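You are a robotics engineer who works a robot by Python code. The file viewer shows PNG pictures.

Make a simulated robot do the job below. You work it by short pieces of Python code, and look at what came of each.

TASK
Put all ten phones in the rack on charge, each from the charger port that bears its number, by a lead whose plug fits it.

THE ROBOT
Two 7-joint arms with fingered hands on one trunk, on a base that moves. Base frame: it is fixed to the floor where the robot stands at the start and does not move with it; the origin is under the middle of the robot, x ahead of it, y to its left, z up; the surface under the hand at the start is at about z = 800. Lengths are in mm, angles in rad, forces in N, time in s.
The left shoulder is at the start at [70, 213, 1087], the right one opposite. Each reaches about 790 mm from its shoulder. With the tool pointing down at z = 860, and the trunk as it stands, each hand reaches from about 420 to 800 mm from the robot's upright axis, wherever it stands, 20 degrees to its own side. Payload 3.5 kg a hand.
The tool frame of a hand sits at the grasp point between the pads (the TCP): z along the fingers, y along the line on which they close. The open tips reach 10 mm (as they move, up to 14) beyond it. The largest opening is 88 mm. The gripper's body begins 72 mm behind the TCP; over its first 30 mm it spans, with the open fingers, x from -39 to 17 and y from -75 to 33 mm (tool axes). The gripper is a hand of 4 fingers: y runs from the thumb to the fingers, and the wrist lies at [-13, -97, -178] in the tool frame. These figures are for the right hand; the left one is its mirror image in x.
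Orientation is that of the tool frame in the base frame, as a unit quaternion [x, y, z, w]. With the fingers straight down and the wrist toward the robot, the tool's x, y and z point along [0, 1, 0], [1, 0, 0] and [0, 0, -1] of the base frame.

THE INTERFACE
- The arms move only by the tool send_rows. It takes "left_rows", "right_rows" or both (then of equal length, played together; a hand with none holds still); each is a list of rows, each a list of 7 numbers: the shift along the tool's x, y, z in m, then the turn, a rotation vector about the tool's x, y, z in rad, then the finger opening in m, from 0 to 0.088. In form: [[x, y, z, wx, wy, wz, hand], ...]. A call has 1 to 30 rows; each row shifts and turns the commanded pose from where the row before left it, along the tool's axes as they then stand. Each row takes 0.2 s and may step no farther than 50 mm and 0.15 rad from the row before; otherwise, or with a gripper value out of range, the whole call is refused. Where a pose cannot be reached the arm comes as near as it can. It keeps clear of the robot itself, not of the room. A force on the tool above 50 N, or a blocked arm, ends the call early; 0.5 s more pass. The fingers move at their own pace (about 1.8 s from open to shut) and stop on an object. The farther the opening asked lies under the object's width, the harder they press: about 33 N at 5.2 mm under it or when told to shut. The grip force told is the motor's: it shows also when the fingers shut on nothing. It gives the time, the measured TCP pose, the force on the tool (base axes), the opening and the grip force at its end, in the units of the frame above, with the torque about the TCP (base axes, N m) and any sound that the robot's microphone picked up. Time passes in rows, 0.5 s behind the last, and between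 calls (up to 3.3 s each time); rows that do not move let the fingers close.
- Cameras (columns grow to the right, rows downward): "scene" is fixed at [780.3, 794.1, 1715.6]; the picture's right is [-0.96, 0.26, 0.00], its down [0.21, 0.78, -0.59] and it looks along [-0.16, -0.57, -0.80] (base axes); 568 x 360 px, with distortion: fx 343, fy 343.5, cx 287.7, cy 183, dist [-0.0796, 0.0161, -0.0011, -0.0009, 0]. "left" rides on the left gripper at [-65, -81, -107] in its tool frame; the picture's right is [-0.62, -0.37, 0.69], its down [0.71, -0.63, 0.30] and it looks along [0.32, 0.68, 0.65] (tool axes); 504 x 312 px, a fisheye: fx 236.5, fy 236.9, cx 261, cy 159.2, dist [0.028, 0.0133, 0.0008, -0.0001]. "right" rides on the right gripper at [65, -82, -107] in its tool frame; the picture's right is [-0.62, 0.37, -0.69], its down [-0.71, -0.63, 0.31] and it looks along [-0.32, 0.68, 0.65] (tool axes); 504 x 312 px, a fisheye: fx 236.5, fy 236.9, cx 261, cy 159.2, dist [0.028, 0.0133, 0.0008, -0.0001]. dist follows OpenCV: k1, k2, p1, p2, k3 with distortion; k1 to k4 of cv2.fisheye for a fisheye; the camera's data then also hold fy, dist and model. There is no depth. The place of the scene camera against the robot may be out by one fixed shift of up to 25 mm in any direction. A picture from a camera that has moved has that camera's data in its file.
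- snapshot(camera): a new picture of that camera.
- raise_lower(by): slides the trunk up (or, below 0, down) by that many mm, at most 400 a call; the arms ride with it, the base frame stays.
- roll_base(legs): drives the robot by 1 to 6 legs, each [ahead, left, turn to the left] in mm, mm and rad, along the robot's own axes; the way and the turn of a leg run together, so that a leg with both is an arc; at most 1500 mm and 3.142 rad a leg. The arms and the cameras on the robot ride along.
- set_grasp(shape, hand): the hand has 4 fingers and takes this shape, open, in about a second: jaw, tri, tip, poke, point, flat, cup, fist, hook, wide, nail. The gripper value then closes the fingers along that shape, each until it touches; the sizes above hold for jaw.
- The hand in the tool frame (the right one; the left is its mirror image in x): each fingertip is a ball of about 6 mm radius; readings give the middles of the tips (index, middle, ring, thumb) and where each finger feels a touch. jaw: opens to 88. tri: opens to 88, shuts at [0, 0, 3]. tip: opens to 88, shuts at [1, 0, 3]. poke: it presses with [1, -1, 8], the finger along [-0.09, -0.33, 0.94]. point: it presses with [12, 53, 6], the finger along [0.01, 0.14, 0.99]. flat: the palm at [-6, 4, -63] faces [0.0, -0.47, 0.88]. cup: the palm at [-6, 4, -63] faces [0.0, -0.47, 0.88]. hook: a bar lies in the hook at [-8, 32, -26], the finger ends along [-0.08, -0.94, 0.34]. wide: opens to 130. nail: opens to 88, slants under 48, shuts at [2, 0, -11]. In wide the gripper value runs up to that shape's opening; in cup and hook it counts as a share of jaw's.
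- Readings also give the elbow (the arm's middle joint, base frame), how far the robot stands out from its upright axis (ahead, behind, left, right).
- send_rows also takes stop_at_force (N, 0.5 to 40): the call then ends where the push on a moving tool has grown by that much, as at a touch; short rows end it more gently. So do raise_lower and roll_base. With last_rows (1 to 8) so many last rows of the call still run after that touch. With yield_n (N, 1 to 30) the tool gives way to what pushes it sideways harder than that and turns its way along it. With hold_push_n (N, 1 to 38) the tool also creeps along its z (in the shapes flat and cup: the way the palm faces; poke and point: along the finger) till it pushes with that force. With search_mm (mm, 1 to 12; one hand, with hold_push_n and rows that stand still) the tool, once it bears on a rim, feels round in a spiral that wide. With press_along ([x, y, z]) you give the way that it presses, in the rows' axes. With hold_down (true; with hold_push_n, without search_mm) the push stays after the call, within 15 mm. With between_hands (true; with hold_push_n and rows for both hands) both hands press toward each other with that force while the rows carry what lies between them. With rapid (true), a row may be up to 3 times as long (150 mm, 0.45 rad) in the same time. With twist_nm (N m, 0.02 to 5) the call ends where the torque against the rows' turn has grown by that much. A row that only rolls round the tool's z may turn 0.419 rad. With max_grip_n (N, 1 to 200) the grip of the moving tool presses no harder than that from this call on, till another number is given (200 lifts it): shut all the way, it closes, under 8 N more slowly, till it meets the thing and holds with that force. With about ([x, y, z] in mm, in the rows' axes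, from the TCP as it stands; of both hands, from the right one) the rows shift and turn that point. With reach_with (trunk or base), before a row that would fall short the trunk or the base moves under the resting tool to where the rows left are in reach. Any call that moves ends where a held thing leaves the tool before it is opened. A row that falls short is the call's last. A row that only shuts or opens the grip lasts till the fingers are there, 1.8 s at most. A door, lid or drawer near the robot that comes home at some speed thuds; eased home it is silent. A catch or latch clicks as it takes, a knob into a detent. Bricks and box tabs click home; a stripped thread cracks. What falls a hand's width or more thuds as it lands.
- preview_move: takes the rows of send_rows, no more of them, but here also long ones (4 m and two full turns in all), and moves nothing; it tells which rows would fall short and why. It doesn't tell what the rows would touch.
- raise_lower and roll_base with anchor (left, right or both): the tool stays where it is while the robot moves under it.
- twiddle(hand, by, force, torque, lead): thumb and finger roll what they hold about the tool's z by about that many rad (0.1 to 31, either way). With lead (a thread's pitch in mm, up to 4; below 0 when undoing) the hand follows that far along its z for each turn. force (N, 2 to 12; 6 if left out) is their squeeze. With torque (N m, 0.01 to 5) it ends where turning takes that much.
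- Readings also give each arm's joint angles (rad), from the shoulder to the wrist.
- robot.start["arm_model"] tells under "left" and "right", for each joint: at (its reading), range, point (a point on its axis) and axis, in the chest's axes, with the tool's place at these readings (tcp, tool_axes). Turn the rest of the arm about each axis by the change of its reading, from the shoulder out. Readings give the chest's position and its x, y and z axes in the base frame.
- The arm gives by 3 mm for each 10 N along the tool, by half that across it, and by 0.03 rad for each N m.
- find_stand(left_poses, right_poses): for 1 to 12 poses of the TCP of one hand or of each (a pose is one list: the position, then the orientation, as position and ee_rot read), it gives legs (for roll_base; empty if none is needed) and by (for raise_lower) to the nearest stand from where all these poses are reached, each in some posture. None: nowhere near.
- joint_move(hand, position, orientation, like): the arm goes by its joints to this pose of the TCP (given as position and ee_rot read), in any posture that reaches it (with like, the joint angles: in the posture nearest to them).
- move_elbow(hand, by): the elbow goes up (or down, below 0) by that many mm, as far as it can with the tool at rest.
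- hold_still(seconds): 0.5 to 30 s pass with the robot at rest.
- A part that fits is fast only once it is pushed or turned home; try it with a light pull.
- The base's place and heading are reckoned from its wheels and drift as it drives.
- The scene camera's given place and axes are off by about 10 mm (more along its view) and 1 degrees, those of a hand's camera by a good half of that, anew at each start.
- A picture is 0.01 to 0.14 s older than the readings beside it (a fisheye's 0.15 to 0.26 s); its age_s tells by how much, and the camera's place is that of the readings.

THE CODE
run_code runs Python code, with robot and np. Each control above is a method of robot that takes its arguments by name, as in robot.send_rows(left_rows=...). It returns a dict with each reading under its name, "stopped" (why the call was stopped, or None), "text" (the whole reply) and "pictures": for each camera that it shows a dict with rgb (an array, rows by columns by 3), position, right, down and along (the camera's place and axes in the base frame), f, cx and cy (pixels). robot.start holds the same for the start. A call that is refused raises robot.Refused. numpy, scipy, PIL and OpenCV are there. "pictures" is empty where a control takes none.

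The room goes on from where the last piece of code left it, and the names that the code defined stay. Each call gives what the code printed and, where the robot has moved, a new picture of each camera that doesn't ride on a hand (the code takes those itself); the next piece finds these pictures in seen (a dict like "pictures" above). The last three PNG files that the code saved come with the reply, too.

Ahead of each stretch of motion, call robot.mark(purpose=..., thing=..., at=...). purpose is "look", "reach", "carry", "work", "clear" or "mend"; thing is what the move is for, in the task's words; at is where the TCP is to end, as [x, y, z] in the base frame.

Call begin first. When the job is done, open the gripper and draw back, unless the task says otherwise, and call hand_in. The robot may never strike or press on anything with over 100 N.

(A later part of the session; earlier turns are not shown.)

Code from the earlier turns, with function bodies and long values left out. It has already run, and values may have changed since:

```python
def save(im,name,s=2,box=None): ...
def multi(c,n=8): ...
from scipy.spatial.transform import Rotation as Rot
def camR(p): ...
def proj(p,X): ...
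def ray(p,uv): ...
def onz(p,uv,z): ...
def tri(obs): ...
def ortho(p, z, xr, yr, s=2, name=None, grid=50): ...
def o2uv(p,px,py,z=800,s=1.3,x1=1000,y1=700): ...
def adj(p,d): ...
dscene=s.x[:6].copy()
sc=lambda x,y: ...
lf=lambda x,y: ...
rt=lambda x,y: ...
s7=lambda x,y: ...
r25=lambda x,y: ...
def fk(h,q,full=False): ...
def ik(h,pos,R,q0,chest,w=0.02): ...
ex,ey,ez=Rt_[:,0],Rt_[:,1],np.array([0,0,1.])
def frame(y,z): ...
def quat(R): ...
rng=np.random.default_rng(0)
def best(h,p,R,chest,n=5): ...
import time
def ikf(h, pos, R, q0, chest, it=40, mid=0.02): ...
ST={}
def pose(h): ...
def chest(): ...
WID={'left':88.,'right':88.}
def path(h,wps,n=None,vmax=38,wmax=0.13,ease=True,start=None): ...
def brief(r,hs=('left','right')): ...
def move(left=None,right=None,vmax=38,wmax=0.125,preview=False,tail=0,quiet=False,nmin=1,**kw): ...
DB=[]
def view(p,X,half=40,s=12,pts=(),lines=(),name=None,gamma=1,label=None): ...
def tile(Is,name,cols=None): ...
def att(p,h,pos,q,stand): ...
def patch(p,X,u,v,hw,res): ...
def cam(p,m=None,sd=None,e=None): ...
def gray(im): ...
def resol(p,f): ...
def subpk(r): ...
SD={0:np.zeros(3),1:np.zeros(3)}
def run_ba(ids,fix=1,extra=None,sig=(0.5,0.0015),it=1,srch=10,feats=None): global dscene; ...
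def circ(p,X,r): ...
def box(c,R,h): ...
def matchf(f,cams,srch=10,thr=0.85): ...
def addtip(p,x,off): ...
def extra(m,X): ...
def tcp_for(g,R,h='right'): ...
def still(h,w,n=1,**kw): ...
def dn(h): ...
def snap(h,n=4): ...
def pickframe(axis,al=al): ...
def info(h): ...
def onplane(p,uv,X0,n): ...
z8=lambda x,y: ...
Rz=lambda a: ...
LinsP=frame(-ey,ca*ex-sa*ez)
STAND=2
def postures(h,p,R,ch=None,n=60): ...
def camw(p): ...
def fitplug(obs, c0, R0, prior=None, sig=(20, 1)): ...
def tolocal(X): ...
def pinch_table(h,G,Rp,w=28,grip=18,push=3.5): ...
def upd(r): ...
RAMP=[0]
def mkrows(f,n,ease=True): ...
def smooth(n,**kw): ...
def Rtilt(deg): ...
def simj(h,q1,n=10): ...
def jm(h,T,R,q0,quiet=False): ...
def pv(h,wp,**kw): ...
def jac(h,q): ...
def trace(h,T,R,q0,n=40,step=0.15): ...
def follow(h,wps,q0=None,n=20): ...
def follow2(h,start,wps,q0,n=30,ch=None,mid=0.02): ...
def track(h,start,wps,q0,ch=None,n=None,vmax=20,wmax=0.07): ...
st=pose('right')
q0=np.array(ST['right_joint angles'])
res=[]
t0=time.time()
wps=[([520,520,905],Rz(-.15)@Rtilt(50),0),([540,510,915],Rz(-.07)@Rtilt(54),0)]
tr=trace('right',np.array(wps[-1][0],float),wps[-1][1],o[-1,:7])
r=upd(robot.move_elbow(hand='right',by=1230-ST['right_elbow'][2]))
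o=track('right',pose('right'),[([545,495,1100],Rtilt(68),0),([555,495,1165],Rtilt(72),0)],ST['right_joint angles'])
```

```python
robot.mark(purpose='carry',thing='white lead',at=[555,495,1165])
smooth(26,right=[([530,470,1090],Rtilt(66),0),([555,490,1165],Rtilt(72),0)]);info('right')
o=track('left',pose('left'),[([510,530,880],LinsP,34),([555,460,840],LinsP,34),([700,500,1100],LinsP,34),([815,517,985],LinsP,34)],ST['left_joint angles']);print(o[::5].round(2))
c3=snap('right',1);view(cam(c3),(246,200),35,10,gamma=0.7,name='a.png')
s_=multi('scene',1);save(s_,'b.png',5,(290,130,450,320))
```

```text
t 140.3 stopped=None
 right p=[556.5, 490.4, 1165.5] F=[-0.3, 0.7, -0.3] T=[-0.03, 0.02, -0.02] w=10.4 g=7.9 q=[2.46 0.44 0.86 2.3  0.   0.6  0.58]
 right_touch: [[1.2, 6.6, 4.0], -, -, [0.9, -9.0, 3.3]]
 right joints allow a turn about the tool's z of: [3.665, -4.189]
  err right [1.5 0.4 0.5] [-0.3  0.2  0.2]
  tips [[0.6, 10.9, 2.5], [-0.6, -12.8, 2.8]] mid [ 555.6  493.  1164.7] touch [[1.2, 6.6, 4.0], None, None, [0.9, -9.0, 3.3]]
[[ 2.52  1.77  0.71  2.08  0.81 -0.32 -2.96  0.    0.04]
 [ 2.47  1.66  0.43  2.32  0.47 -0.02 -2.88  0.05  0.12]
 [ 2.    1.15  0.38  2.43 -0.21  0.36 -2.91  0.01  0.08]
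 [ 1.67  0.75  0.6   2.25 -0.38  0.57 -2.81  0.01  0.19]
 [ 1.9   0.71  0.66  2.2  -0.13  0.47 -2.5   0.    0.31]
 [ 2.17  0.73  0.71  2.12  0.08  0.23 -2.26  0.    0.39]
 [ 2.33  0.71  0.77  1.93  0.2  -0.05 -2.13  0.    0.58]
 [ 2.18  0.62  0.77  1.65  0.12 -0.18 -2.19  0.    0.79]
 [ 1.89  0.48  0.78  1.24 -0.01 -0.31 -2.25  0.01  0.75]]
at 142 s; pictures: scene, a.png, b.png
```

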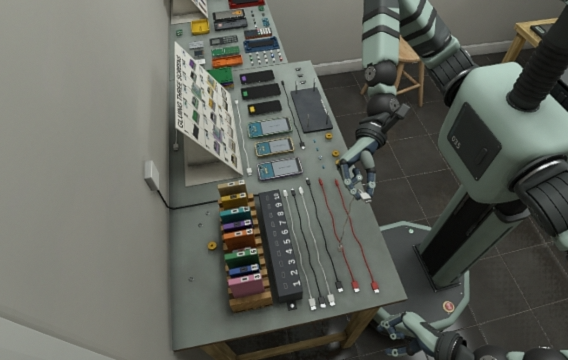

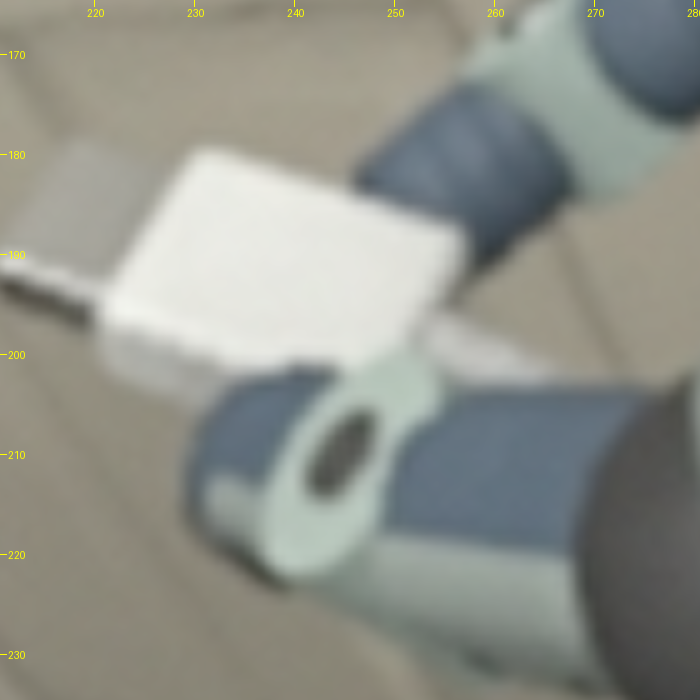

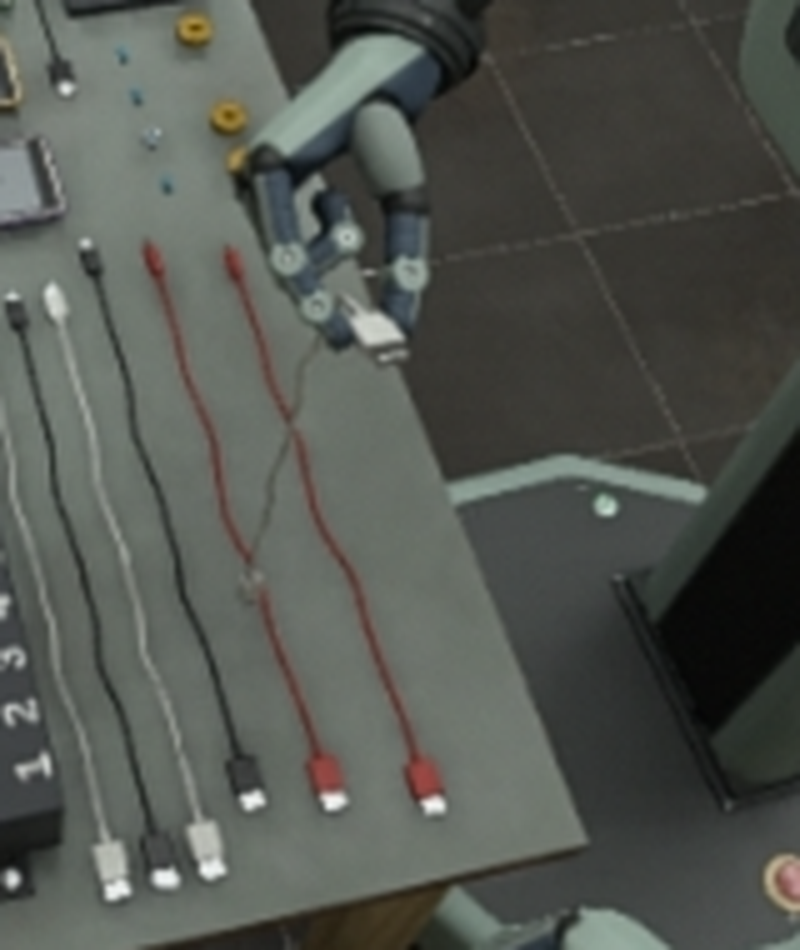

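```python
robot.mark(purpose='reach',thing='white lead, phone plug',at=[555,445,845])
wp=([530,490,865],LinsP,30);print(pv('left',wp))
move(left=wp,tail=1)
L1=[snap('left',1) for i in range(3)];s_=multi('scene',1)
tile([view(x,(300,190),60,4) for x in L1],'a.png');save(L1[-1],'b.png',2)
view(s_,(340,247),25,10,name='c.png')
```

```text
every row is in reach
t 144.6 stopped=None
 left p=[527.6, 490.2, 863.3] F=[-0.9, -0.7, -0.7] T=[0.01, -0.01, 0.01] w=29.5 g=0.1 q=[ 1.71  0.84  0.56  2.35 -0.38  0.58 -2.88]
 right_touch: [[1.6, 7.8, 3.1], -, -, [1.3, -8.4, 2.7]]
 left joints allow a turn about the tool's z of: [1.92, -0.349]
  err left [-2.4  0.2 -1.7] [-0.1  0.1  0. ]
at 145 s; pictures: scene, a.png, b.png, c.png
```

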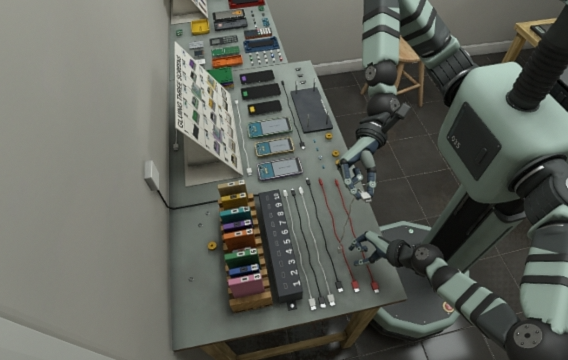

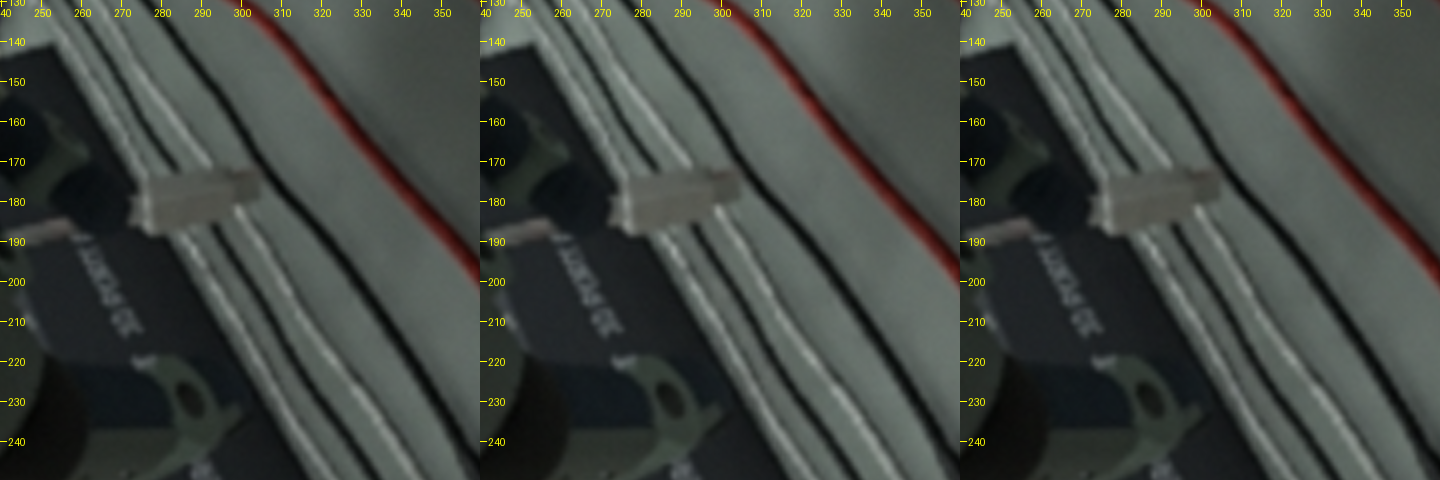

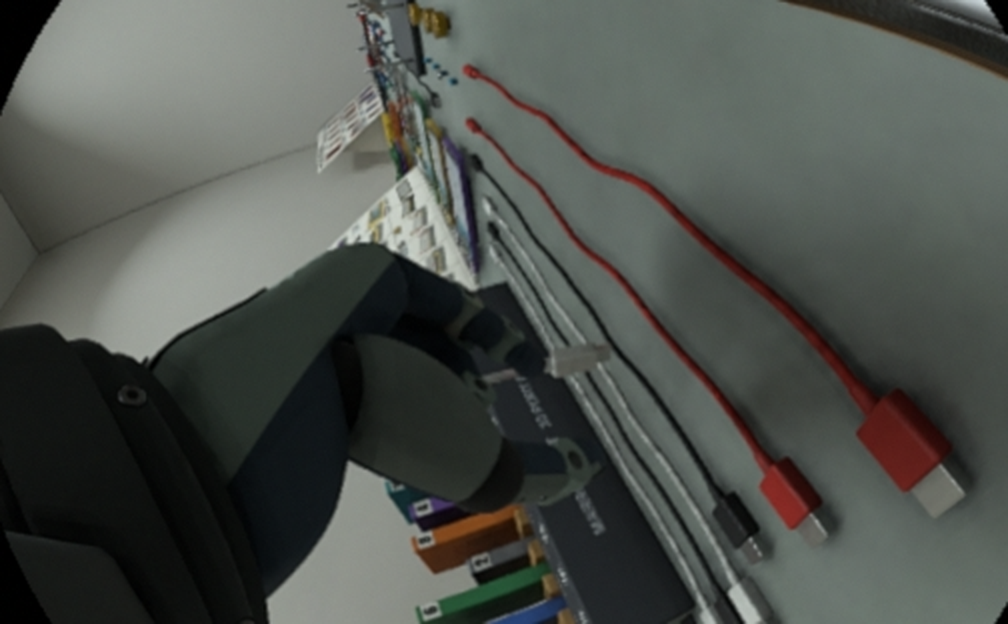

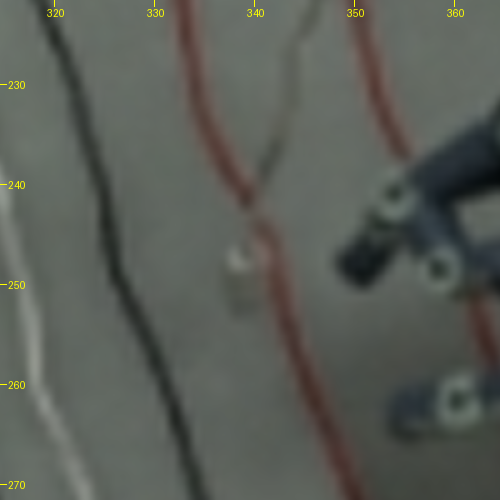

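```python
L=snap('left',6);s_=multi('scene',6)
def enh(p,box_,lo=2,hi=98):
    q=dict(p);im=np.asarray(p['rgb'],float);x0,y0,x1,y1=box_;a,b=np.percentile(im[y0:y1,x0:x1],[lo,hi]);q['rgb']=np.clip((im-a)/(b-a),0,1)*255;return q
def ev(p,X,half=20,s=16,**k):
    uv=proj(p,np.array(X,float)) if len(X)==3 else np.array(X,float)
    x0,y0=[max(0,int(v-half)) for v in uv];return view(enh(p,(x0,y0,x0+2*half,y0+2*half)),X,half,s,**k)
tile([ev(L,(289,180),22,16),ev(s_,(339,249),11,32)],'a.png')
def scl(p): # scene camera in the current stand's frame
    q=adj(p,dscene);sd=SD[STAND];R=Rz(-sd[2]);q['position']=tolocal(q['position'])
    for k in('right','down','along'): q[k]=R@q[k]
    return q
print(tri([(cam(L),(287.3,179.8)),(scl(s_),(338.8,249.5))]))
```

```text
(array([553.224, 453.656, 835.437]), [array([0.7, 0.7]), array([ 0.1, -0.3])])
at 145 s; pictures: a.png
```

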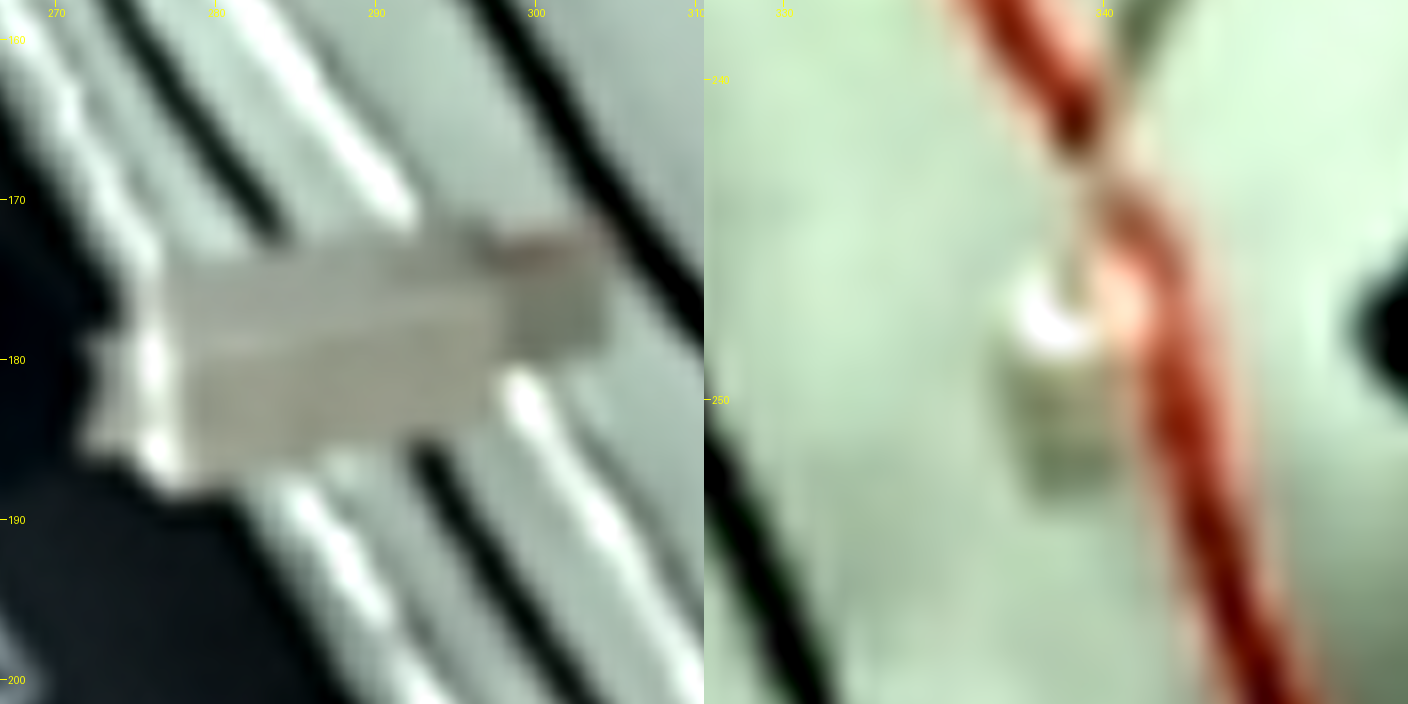

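```python
PL={'A':dict(b=(8,9.5,4),m=(6,9,2.25)),'C':dict(b=(5.8,9.2,3.2),m=(4.15,6.7,1.25)),'M':dict(b=(5.3,9.2,3.1),m=(3.45,5.8,0.95)),'R':dict(b=(4,9.5,4),m=(1.2,8,1.2))}
def plines(k,c,R):
    b,m=PL[k]['b'],PL[k]['m'];return [box(c,R,b),(box(c+R[:,1]*(b[1]+m[1]/2),R,(m[0],m[1]/2,m[2])),(255,0,255))]
W_,L_,T_=PL['C']['b'];CLm=cam(L);S=scl(s_)
Rdn=np.array([ex,-ez,ey]).T
obs=[(CLm,(-W_,-L_,-T_),(275.6,174.3)),(CLm,(-W_,-L_,T_),(277.2,179.6)),(CLm,(W_,-L_,T_),(277.7,188.6)),(CLm,(-W_,L_,-T_),(296,171.3)),(CLm,(-W_,L_,T_),(297.8,176)),(CLm,(W_,L_,T_),(297.8,184)),(S,(0,-L_,0),(339.3,246.8)),(S,(0,L_+6.7,0),(339.2,252.8))]
cc,RR=fitplug(obs,np.array([553,454,835.]),Rdn,sig=(20,0.3));print(cc,RR)
tile([ev(CLm,(289,180),22,16,lines=plines('C',cc,RR)),ev(S,(339,249),11,32,lines=plines('C',cc,RR))],'a.png')
```

```text
res px [-0.3 -0.  -0.4  0.4 -0.3 -0.1  0.4 -0.9  0.6 -0.   0.2  0.6 -0.1 -0.  -0.2 -0.6]
[552.39  452.955 836.204] [[ 0.998 -0.021  0.056]
 [-0.05   0.221  0.974]
 [-0.032 -0.975  0.22 ]]
at 145 s; pictures: a.png
```

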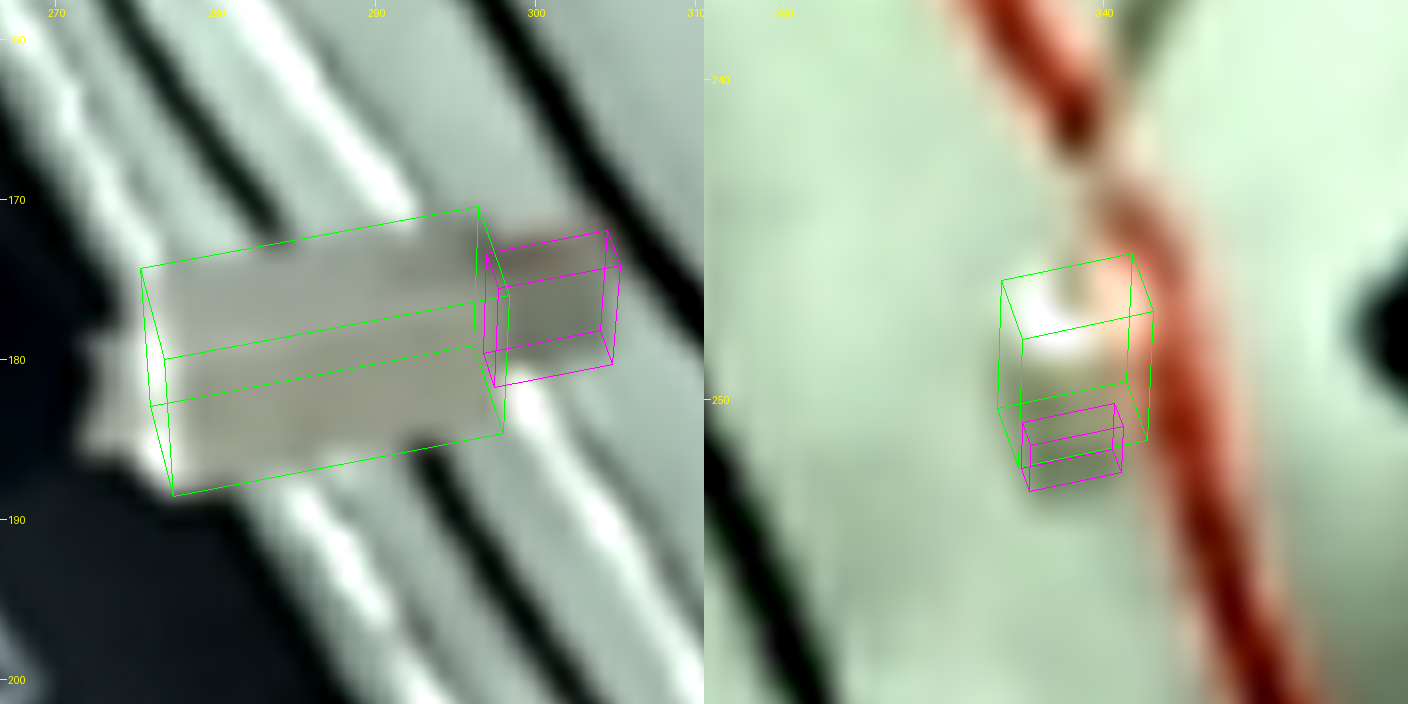

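```python
Gs=cc-RR[:,1]*1.5
move(left=[(tcp_for(Gs-ex*24,LinsP,'left'),LinsP,24),(tcp_for(Gs,LinsP,'left'),LinsP,24)],vmax=14,tail=1)
L2=snap('left',2);info('left')
q=cam(L2);t,R=L2['tcp']
tile([ev(q,Gs,30,12,lines=plines('C',cc,RR))],'a.png')
```

```text
t 146.2 stopped=None
 left p=[552.0, 452.0, 841.3] F=[0.5, 0.5, 0.1] T=[0.01, -0.01, 0.0] w=26.0 g=0.0 q=[ 1.62  0.66  0.66  2.2  -0.36  0.62 -2.77]
 right_touch: [[1.0, 7.9, 2.9], -, -, [1.1, -8.5, 3.0]]
 left joints allow a turn about the tool's z of: [1.92, -0.698]
  err left [ 1.  -0.7  1.5] [ 0.1  0.1 -0.1]
  tips [[0.1, 18.5, 2.9], [-0.6, -18.6, 2.2]] mid [553.7 452.  839.3] touch None
at 146 s; pictures: scene, a.png
```

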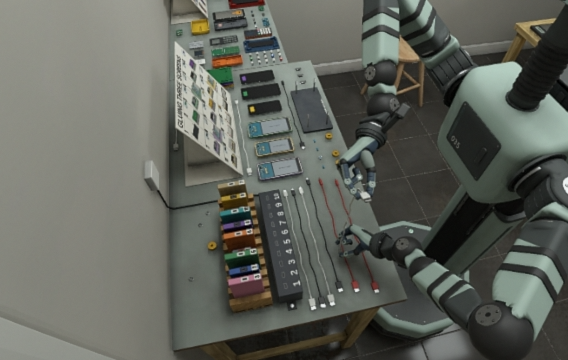

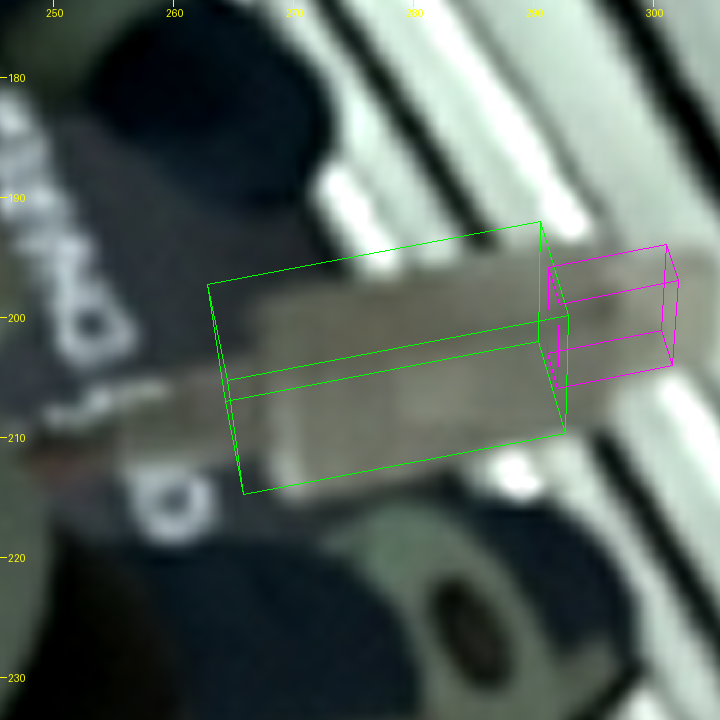

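```python
for h in('left','right'):
    D=np.array([p['tcp'][1].T@(p['position']-p['tcp'][0]) for p in DB if p.get('hand')==h]);
    A=np.array([Rot.from_matrix(p['tcp'][1].T@camR(p).T).as_rotvec() for p in DB if p.get('hand')==h])
    print(h,D.mean(0),D.std(0),A.mean(0),A.std(0))
ps=[robot.snapshot(camera='left')['pictures']['left']['position'] for i in range(3)];print(ps,L2['position'])
q2=cam(L2)
obs2=[(q2,(-W_,-L_,-T_),(267,197.8)),(q2,(-W_,-L_,T_),(268.8,205.5)),(q2,(W_,-L_,T_),(269.3,215.6)),(q2,(W_,L_,T_),(296.3,209.8))]
c2_,R2_=fitplug(obs2+obs[6:],cc,RR,sig=(20,0.05));print(c2_,R2_)
```

```text
left [ -64.613  -81.747 -107.1  ] [0.854 0.988 0.687] [-0.785 -0.763 -2.242] [0.002 0.001 0.002]
right [  64.676  -80.859 -106.583] [0.922 0.713 0.557] [-0.785  0.762  2.242] [0.002 0.002 0.001]
[array([432.8, 539.5, 867.9]), array([432.8, 539.5, 867.9]), array([432.8, 539.5, 867.9])] [432.8 539.5 867.9]
res px [-0.2 -0.2 -0.1  0.1  0.3 -0.3 -0.   0.1  0.   0.8 -0.2  0.1]
[552.353 454.337 834.084] [[ 0.999 -0.006  0.047]
 [-0.045  0.202  0.978]
 [-0.015 -0.979  0.202]]
at 146 s; pictures: none, as the robot has not moved
```

```python
CMD={h:pose(h) for h in('left','right')}
def sync(h): CMD[h]=pose(h)
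def integ(h,rows):
    p,R=CMD[h]
    for r in rows: p=p+R@np.array(r[:3])*1000;R=R@Rot.from_rotvec(r[3:6]).as_matrix()
    CMD[h]=(p,R)
def send(**kw):
    r=upd(robot.send_rows(**kw))
    odd=r['stopped'] or 'out of reach' in r['text'] or 'hold_push_n' in kw or 'yield_n' in kw
    for h in('left','right'):
        if h+'_rows' in kw:
            if odd: sync(h)
            else: integ(h,kw[h+'_rows'])
            WID[h]=kw[h+'_rows'][-1][6]*1000
    r['short']='out of reach' in r['text']
    return r
def still(h,w,n=1,**kw): return send(**{h+'_rows':[[0,0,0,0,0,0,w/1000]]*n},**kw)
def move(left=None,right=None,vmax=38,wmax=0.125,preview=False,tail=0,quiet=False,nmin=1,**kw):
    fs={};n=nmin
    for h,w in(('left',left),('right',right)):
        if w is None: continue
        if isinstance(w,tuple): w=[w]
        f,L=path(h,w,vmax=vmax,wmax=wmax,start=CMD[h]);fs[h]=(f,w[-1]);n=max(n,int(np.ceil(L+(RAMP[0] if RAMP[0] else 1.4 if L>2 else 0))))
    rows={h+'_rows':mkrows(f,n) for h,(f,w) in fs.items()}
    for k in rows: rows[k]+=[[0,0,0,0,0,0,rows[k][-1][6]]]*tail
    n+=tail
    if preview:
        if n>30: rows={h+'_rows':mkrows(f,30) for h,(f,w) in fs.items()}
        t=robot.preview_move(**rows)['text'];print(n,t);return t
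    k=int(np.ceil(n/30));ch=int(np.ceil(n/k))
    for i in range(0,n,ch):
        r=send(**{a:v[i:i+ch] for a,v in rows.items()},**kw)
        if r['stopped'] or r['short']: break
    if not quiet or r['stopped'] or r['short']:
        brief(r,list(fs))
        for h,(f,w) in fs.items():
            p,R=pose(h);print('  err',h,(p-w[0]).round(1),np.degrees(Rot.from_matrix(R@w[1].T).as_rotvec()).round(1))
    return r
def brief(r,hs=('left','right')):
    s='t %.1f stopped=%s'%(r['t'],r['stopped'])
    for h in hs:
        s+='\n %s p=%s F=%s w=%s g=%s q=%s'%(h,r[h+'_position'],r.get(h+'_mean force',r[h+'_contact_force']),r[h+'_width'],r[h+'_grip_force'],np.round(r[h+'_joint angles'],2))
        if h+'_touch' in r: s+='\n   touch %s'%r[h+'_touch']
    for l in r['text'].split('\n'):
        if not any(l.startswith(k) for k in('t:','left_','right_','trunk travel','robot x','stands out','chest ','stopped')) and 'joints allow' not in l: s+='\n '+l
    print(s)
_snap2=snap
def snap(h,n=3):
    p=_snap2(h,n)
    if h!='scene': p['cmd']=CMD[h]
    return p
move(left=(CMD['left'][0]+[-0.8,1.5,-3],LinsP,22),quiet=True)
r=still('left',0,6,max_grip_n=30);brief(r,['left']);info('left')
L3=snap('left');ev(cam(L3),(280,205),30,12,name='a.png')
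```

```text
t 149.2 stopped=None
 left p=[552.2, 453.6, 837.4] F=[-0.06, 0.18, 0.01] w=2.0 g=29.8 q=[ 1.61  0.67  0.66  2.19 -0.37  0.62 -2.78]
 heard: thud
  tips [[-7.0, -22.5, -12.3], [1.7, 13.9, -8.7]] mid [543.  458.3 842.8] touch None
at 151 s; pictures: scene, a.png
```

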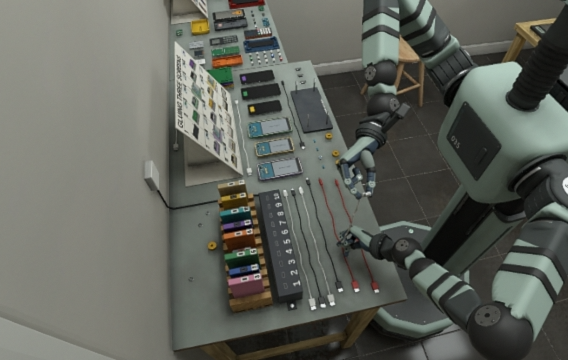

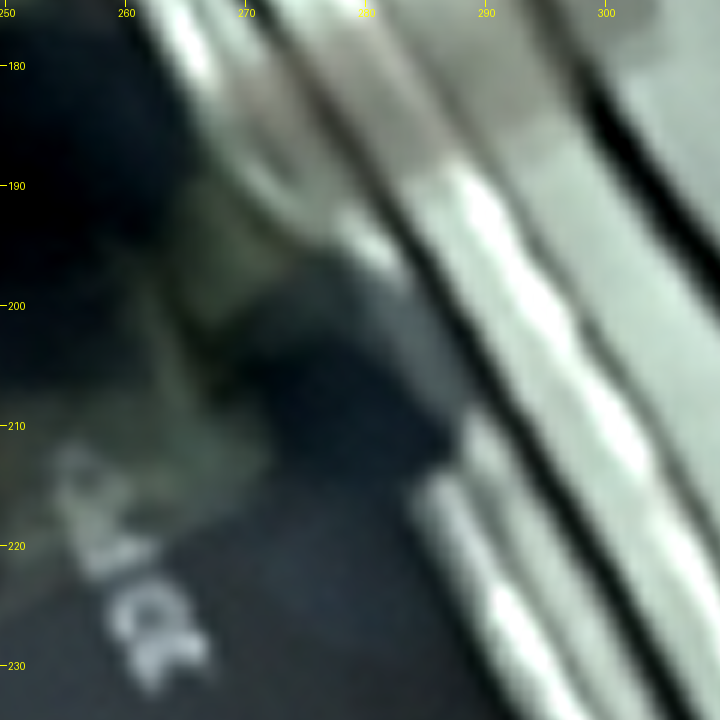

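```python
robot.mark(purpose='mend',thing='white lead, phone plug',at=[552,453,838])
r=still('left',34,5,max_grip_n=16);brief(r);info('left')
s_=multi('scene',1);save(s_,'a.png',4,(200,130,450,330))
L=snap('left',1);save(L,'b.png',2);c3=snap('right',1);view(cam(c3),(246,200),35,8,gamma=0.7,name='c.png')
```

```text
t 153.3 stopped=None
 left p=[552.1, 453.6, 837.4] F=[-0.24, 0.23, -0.15] w=31.5 g=0.1 q=[ 1.61  0.67  0.66  2.19 -0.37  0.62 -2.78]
 right p=[555.8, 490.3, 1166.2] F=[0.04, -0.08, -0.16] w=10.7 g=8.0 q=[2.46 0.44 0.86 2.3  0.   0.61 0.58]
   touch [[0.4, 6.1, 2.5], None, None, [1.0, -9.8, 2.1]]
  tips [[0.2, 23.1, 3.5], [-0.6, -23.3, 3.0]] mid [554.3 453.6 835. ] touch None
at 156 s; pictures: scene, a.png, b.png, c.png
```

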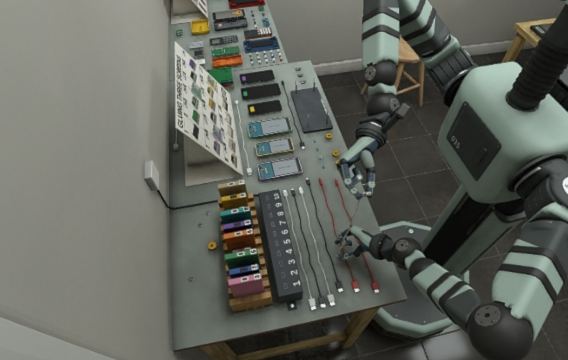

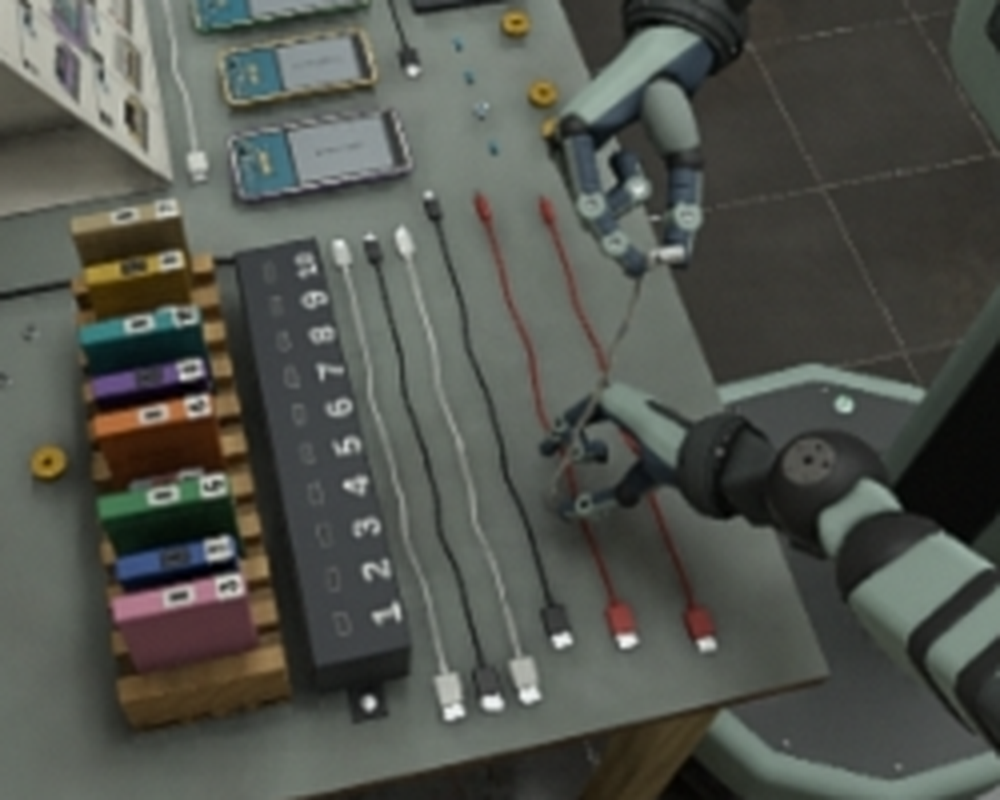

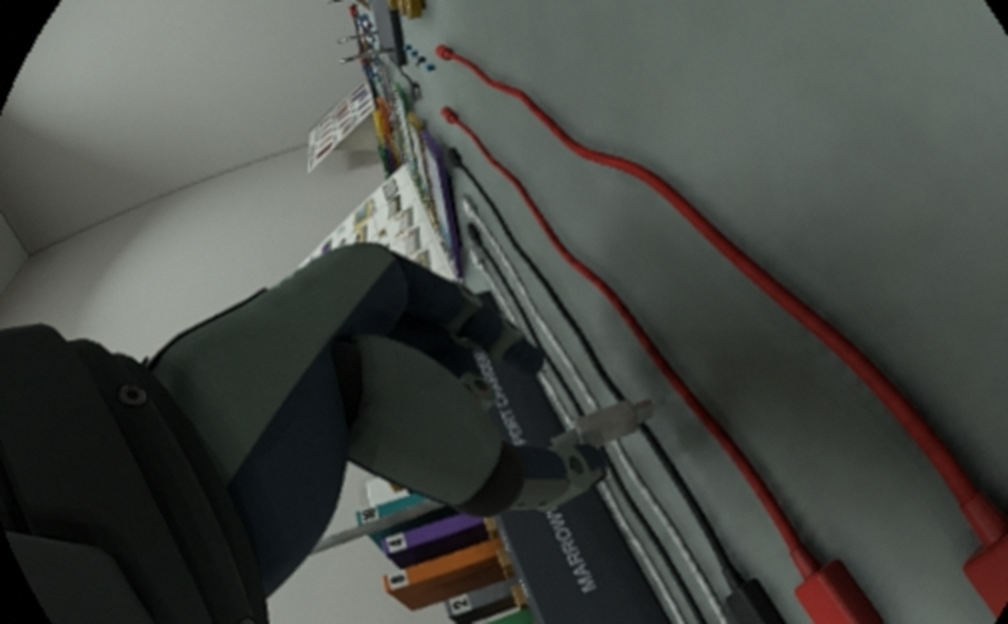

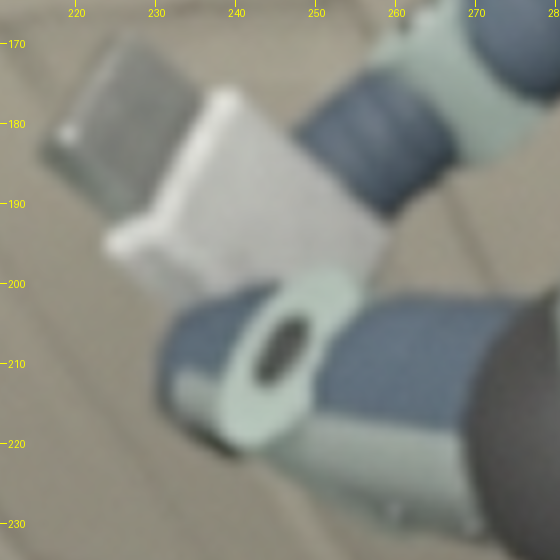

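```python
def Ltilt(deg): a=np.radians(deg);return frame(ex,-np.sin(a)*ey-np.cos(a)*ez)
wp=[([525,460,850],LinsP,40),([555,520,870],Ltilt(14),70)]
o=track('left',CMD['left'],wp+[([555,455,835],Ltilt(14),30)],ST['left_joint angles']);print(o[::6].round(2))
move(left=wp,vmax=20)
r=upd(robot.set_grasp(shape='tri',hand='left'));WID['left']=88;print(ST['left_fingertips'])
move(left=([555,495,850],Ltilt(14),30),nmin=6,tail=2);print(ST['left_fingertips'])
L=snap('left',1);s_=multi('scene',1);save(L,'a.png',2);view(s_,(345,250),30,10,name='b.png')
```

```text
[[ 1.61  0.67  0.66  2.19 -0.37  0.61 -2.77  0.    0.23]
 [ 1.61  0.75  0.67  2.31 -0.38  0.75 -2.58  0.01  0.2 ]
 [ 1.66  0.77  0.72  2.32 -0.22  0.85 -2.08  0.01  0.19]
 [ 1.75  0.77  0.78  2.32  0.11  0.89 -1.41  0.01  0.19]
 [ 1.82  0.75  0.85  2.29  0.45  0.82 -0.75  0.    0.22]
 [ 1.82  0.68  0.9   2.23  0.64  0.73 -0.27  0.    0.28]]
t 164.4 stopped=None
 left p=[555.6, 520.5, 869.4] F=[0.7, -0.4, 0.3] w=72.1 g=0.0 q=[ 1.85  0.75  0.88  2.26  0.62  0.72 -0.32]
  err left [ 0.6  0.5 -0.6] [ 0.2 -0.3 -0. ]
[[-6.3, 49.7, 1.0], [7.0, 45.5, 4.1], [20.9, -7.1, -47.0], [0.2, -50.3, 0.9]]
t 168.2 stopped=None
 left p=[554.7, 494.7, 849.8] F=[0.02, 0.21, 0.05] w=29.5 g=0.0 q=[ 1.77  0.64  0.91  2.22  0.63  0.78 -0.26]
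  err left [-0.3 -0.3 -0.2] [ 0.2 -0.3 -0. ]
[[-6.8, 21.6, 3.7], [8.8, 20.2, 3.0], [21.0, -6.6, -45.6], [-0.3, -21.5, 2.0]]
at 170 s; pictures: scene, a.png, b.png
```

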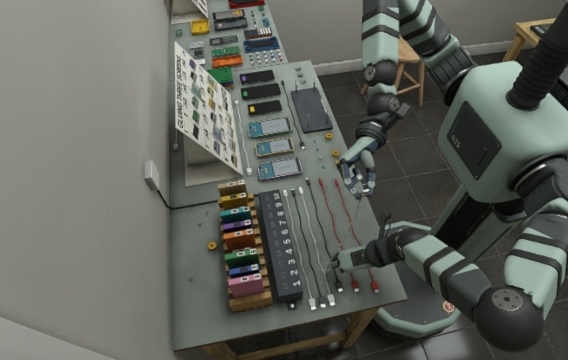

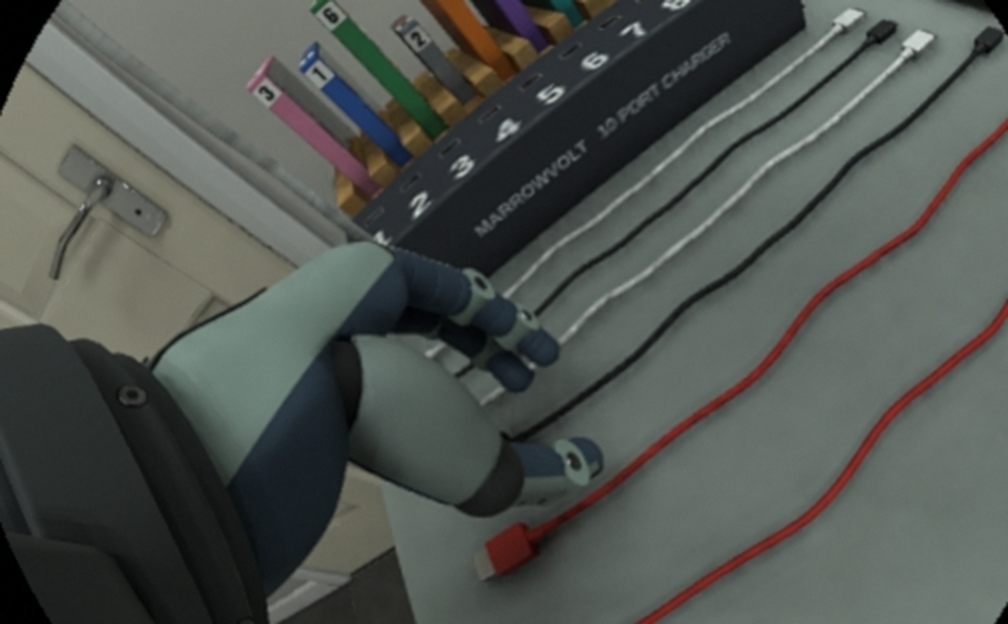

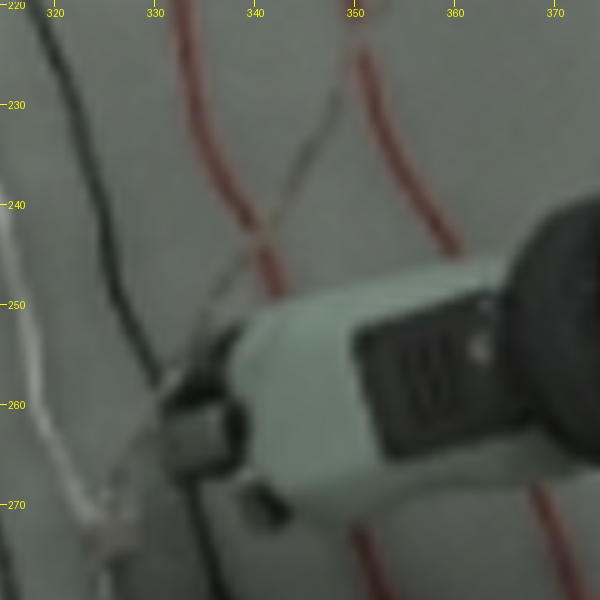

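```python
smooth(10,left=[([535,530,855],Ltilt(14),30),([545,560,860],Ltilt(14),30)],right=([555,480,1185],Rtilt(72),0),quiet=True)
r=upd(robot.hold_still(seconds=6))
L=snap('left',1);s_=multi('scene',1);save(L,'a.png',2);view(s_,(345,250),30,10,name='b.png')
```

```text
at 182 s; pictures: scene, a.png, b.png
```

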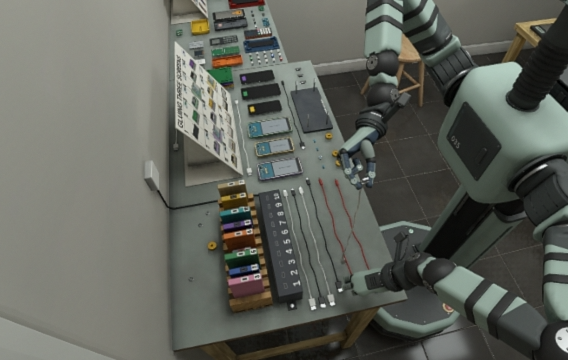

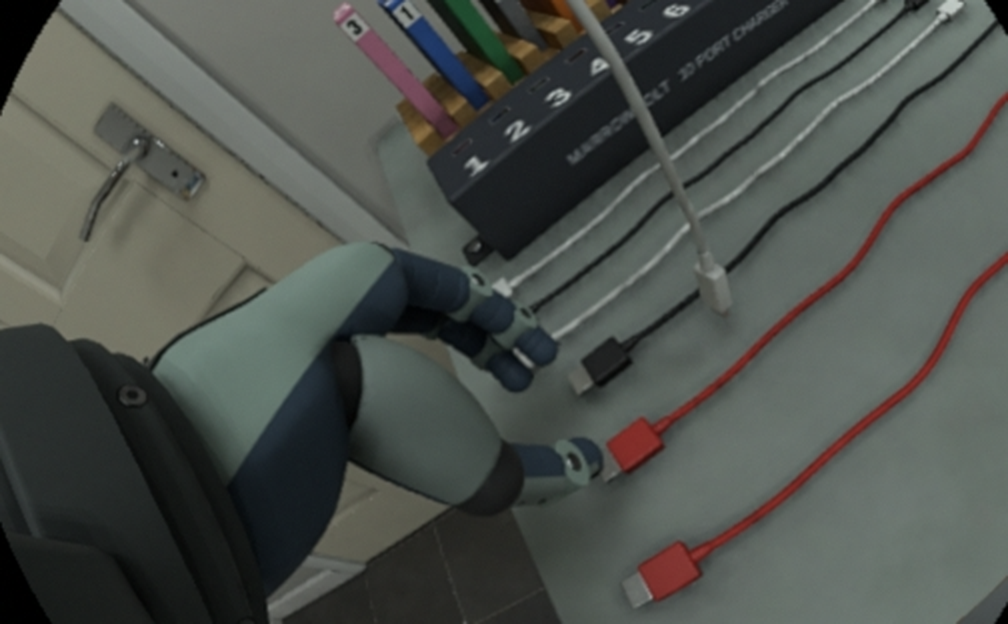

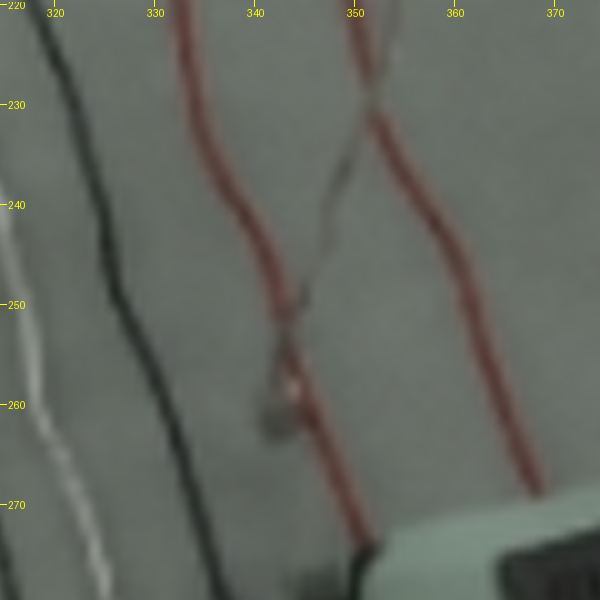

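```python
La=snap('left',1);L=snap('left',3);s_=multi('scene',4)
X,e=tri([(cam(L),(357,144)),(scl(s_),(342.7,260))]);print(X,e)
tile([ev(La,(357,144),20,12),ev(L,(357,144),20,12),ev(s_,(343,259),10,24)],'a.png')
```

```text
[553.324 487.127 835.385] [array([ 0.5, -0.8]), array([0.1, 0.2])]
at 182 s; pictures: a.png
```

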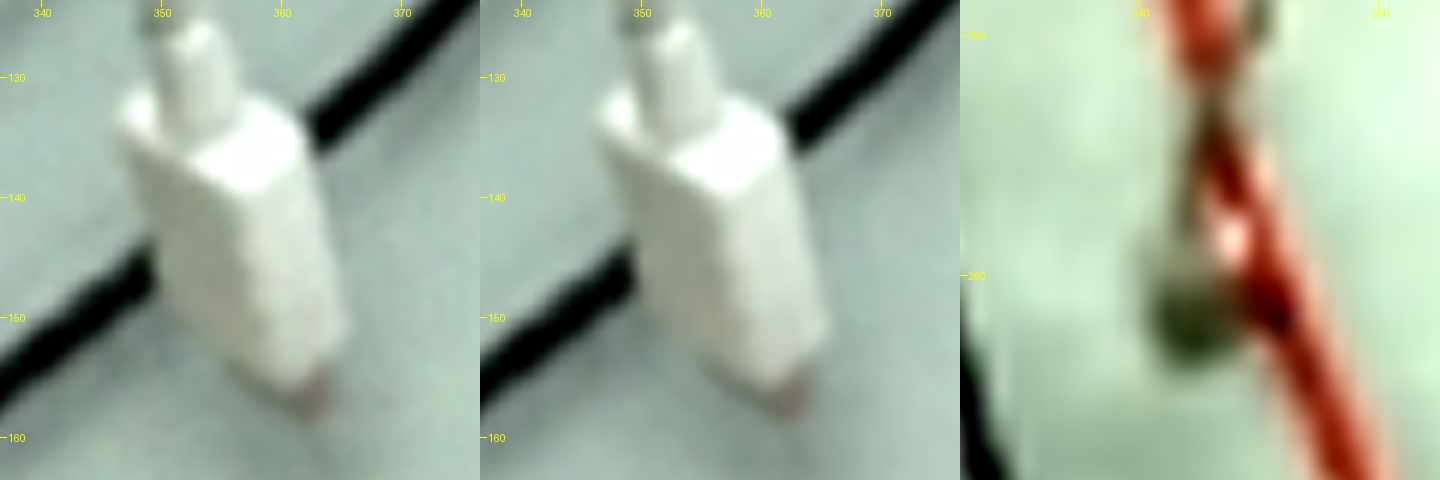

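```python
q=cam(L);S=scl(s_)
obs=[(q,(W_,-L_,T_),(346.5,133.8)),(q,(-W_,-L_,T_),(356.7,140.2)),(q,(-W_,-L_,-T_),(362.2,135)),(q,(-W_,L_,-T_),(365.8,151.5)),(q,(-W_,L_,T_),(360.5,156.3)),(q,(W_,L_,T_),(350.8,149.5)),(S,(0,-L_,0),(342.7,258.4)),(S,(0,L_+6.7,0),(342.3,263.3))]
cc,RR=fitplug(obs,X,Rdn,sig=(20,0.4));print(cc,RR)
def gripframe(h,Rplug,beta,pinch):
    # tool z = plug axis tilted so the cord leaves on the index side; pinch: 0 = along width, 2 = along normal
    a=Rplug[:,1];y=Rplug[:,pinch]*np.sign(Rplug[:,pinch]@ex);x=np.cross(y,a);idx=x if h=='right' else -x
    b=np.radians(beta);return frame(y,np.cos(b)*a+np.sin(b)*idx)
Rl=gripframe('left',RR,22,0);print(Rl)
```

```text
res px [-0.7 -0.4 -0.1  0.2  0.6  0.1  0.5 -0.   0.1  0.3 -0.3 -0.1 -0.4  0.4  0.1 -0. ]
[554.714 487.23  834.923] [[ 0.992 -0.096 -0.079]
 [ 0.092  0.139  0.986]
 [-0.084 -0.986  0.146]]
[[-0.109  0.992 -0.06 ]
 [ 0.966  0.092 -0.241]
 [-0.234 -0.084 -0.969]]
at 182 s; pictures: none, as the robot has not moved
```

```python
TRI=np.array([-0.5,0,2.7])
def tcp_tri(g,R,h): return np.array(g,float)-R@(TRI*np.array([1 if h=='right' else -1,1,1]))
Gs=cc-RR[:,1]*1.5
robot.mark(purpose='reach',thing='white lead, phone plug',at=Gs.tolist())
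move(left=[(tcp_tri(Gs+Rl[:,0]*30,Rl,'left'),Rl,27),(tcp_tri(Gs,Rl,'left'),Rl,27)],vmax=12,tail=2)
L2=snap('left',2);print(ST['left_fingertips'])
q=cam(L2);t,R=L2['tcp']
tile([ev(q,Gs,30,12,lines=plines('C',cc,RR))],'a.png')
```

```text
t 185.2 stopped=stopped in row 11 (right hand): the held thing left the tool; the commanded pose is now the measured one
 left p=[555.1, 486.6, 838.3] F=[0.19, -0.18, -0.26] w=30.3 g=0.1 q=[1.78 0.5  0.93 2.16 0.83 0.72 0.09]
  err left [ 0.  -0.6 -0.8] [ 0.2 -0.5  0.1]
[[-5.8, 20.2, 2.3], [7.6, 20.4, 2.8], [21.0, -6.6, -45.6], [-0.4, -20.6, 1.8]]
at 187 s; pictures: scene, a.png
```

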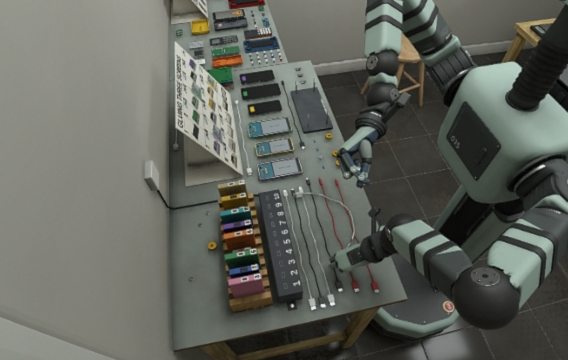

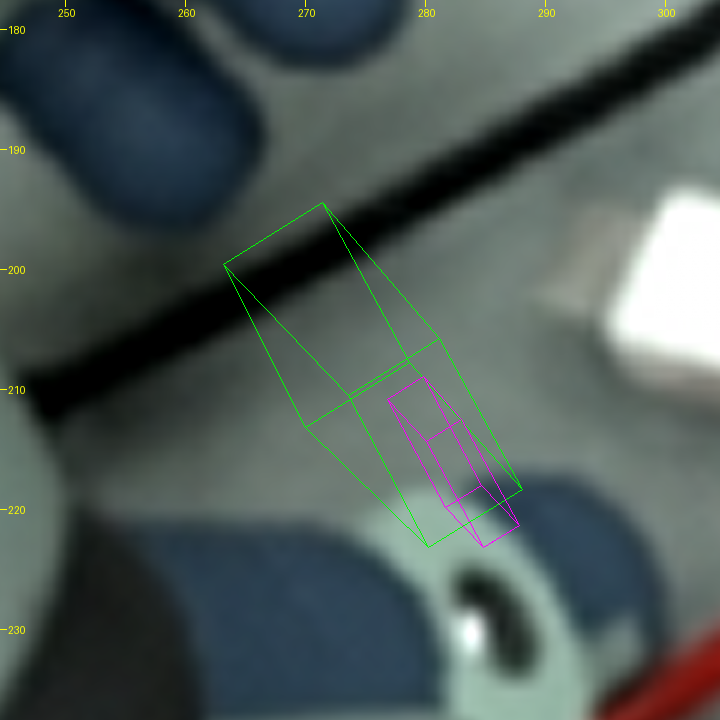

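```python
s_=multi('scene',3);save(s_,'a.png',5,(250,140,430,320))
L=snap('left',2);save(L,'b.png',2);d=snap('right',2);save(d,'c.png',2)
print(ST['right_fingertips'],ST['right_width'],ST['left_elbow'])
```

```text
[[0.1, 7.3, 4.6], [-6.7, -3.2, -38.5], [-20.8, -6.1, -47.0], [0.2, -5.9, 3.3]] 0.0 [457.0, 730.3, 1204.9]
at 188 s; pictures: a.png, b.png, c.png
```

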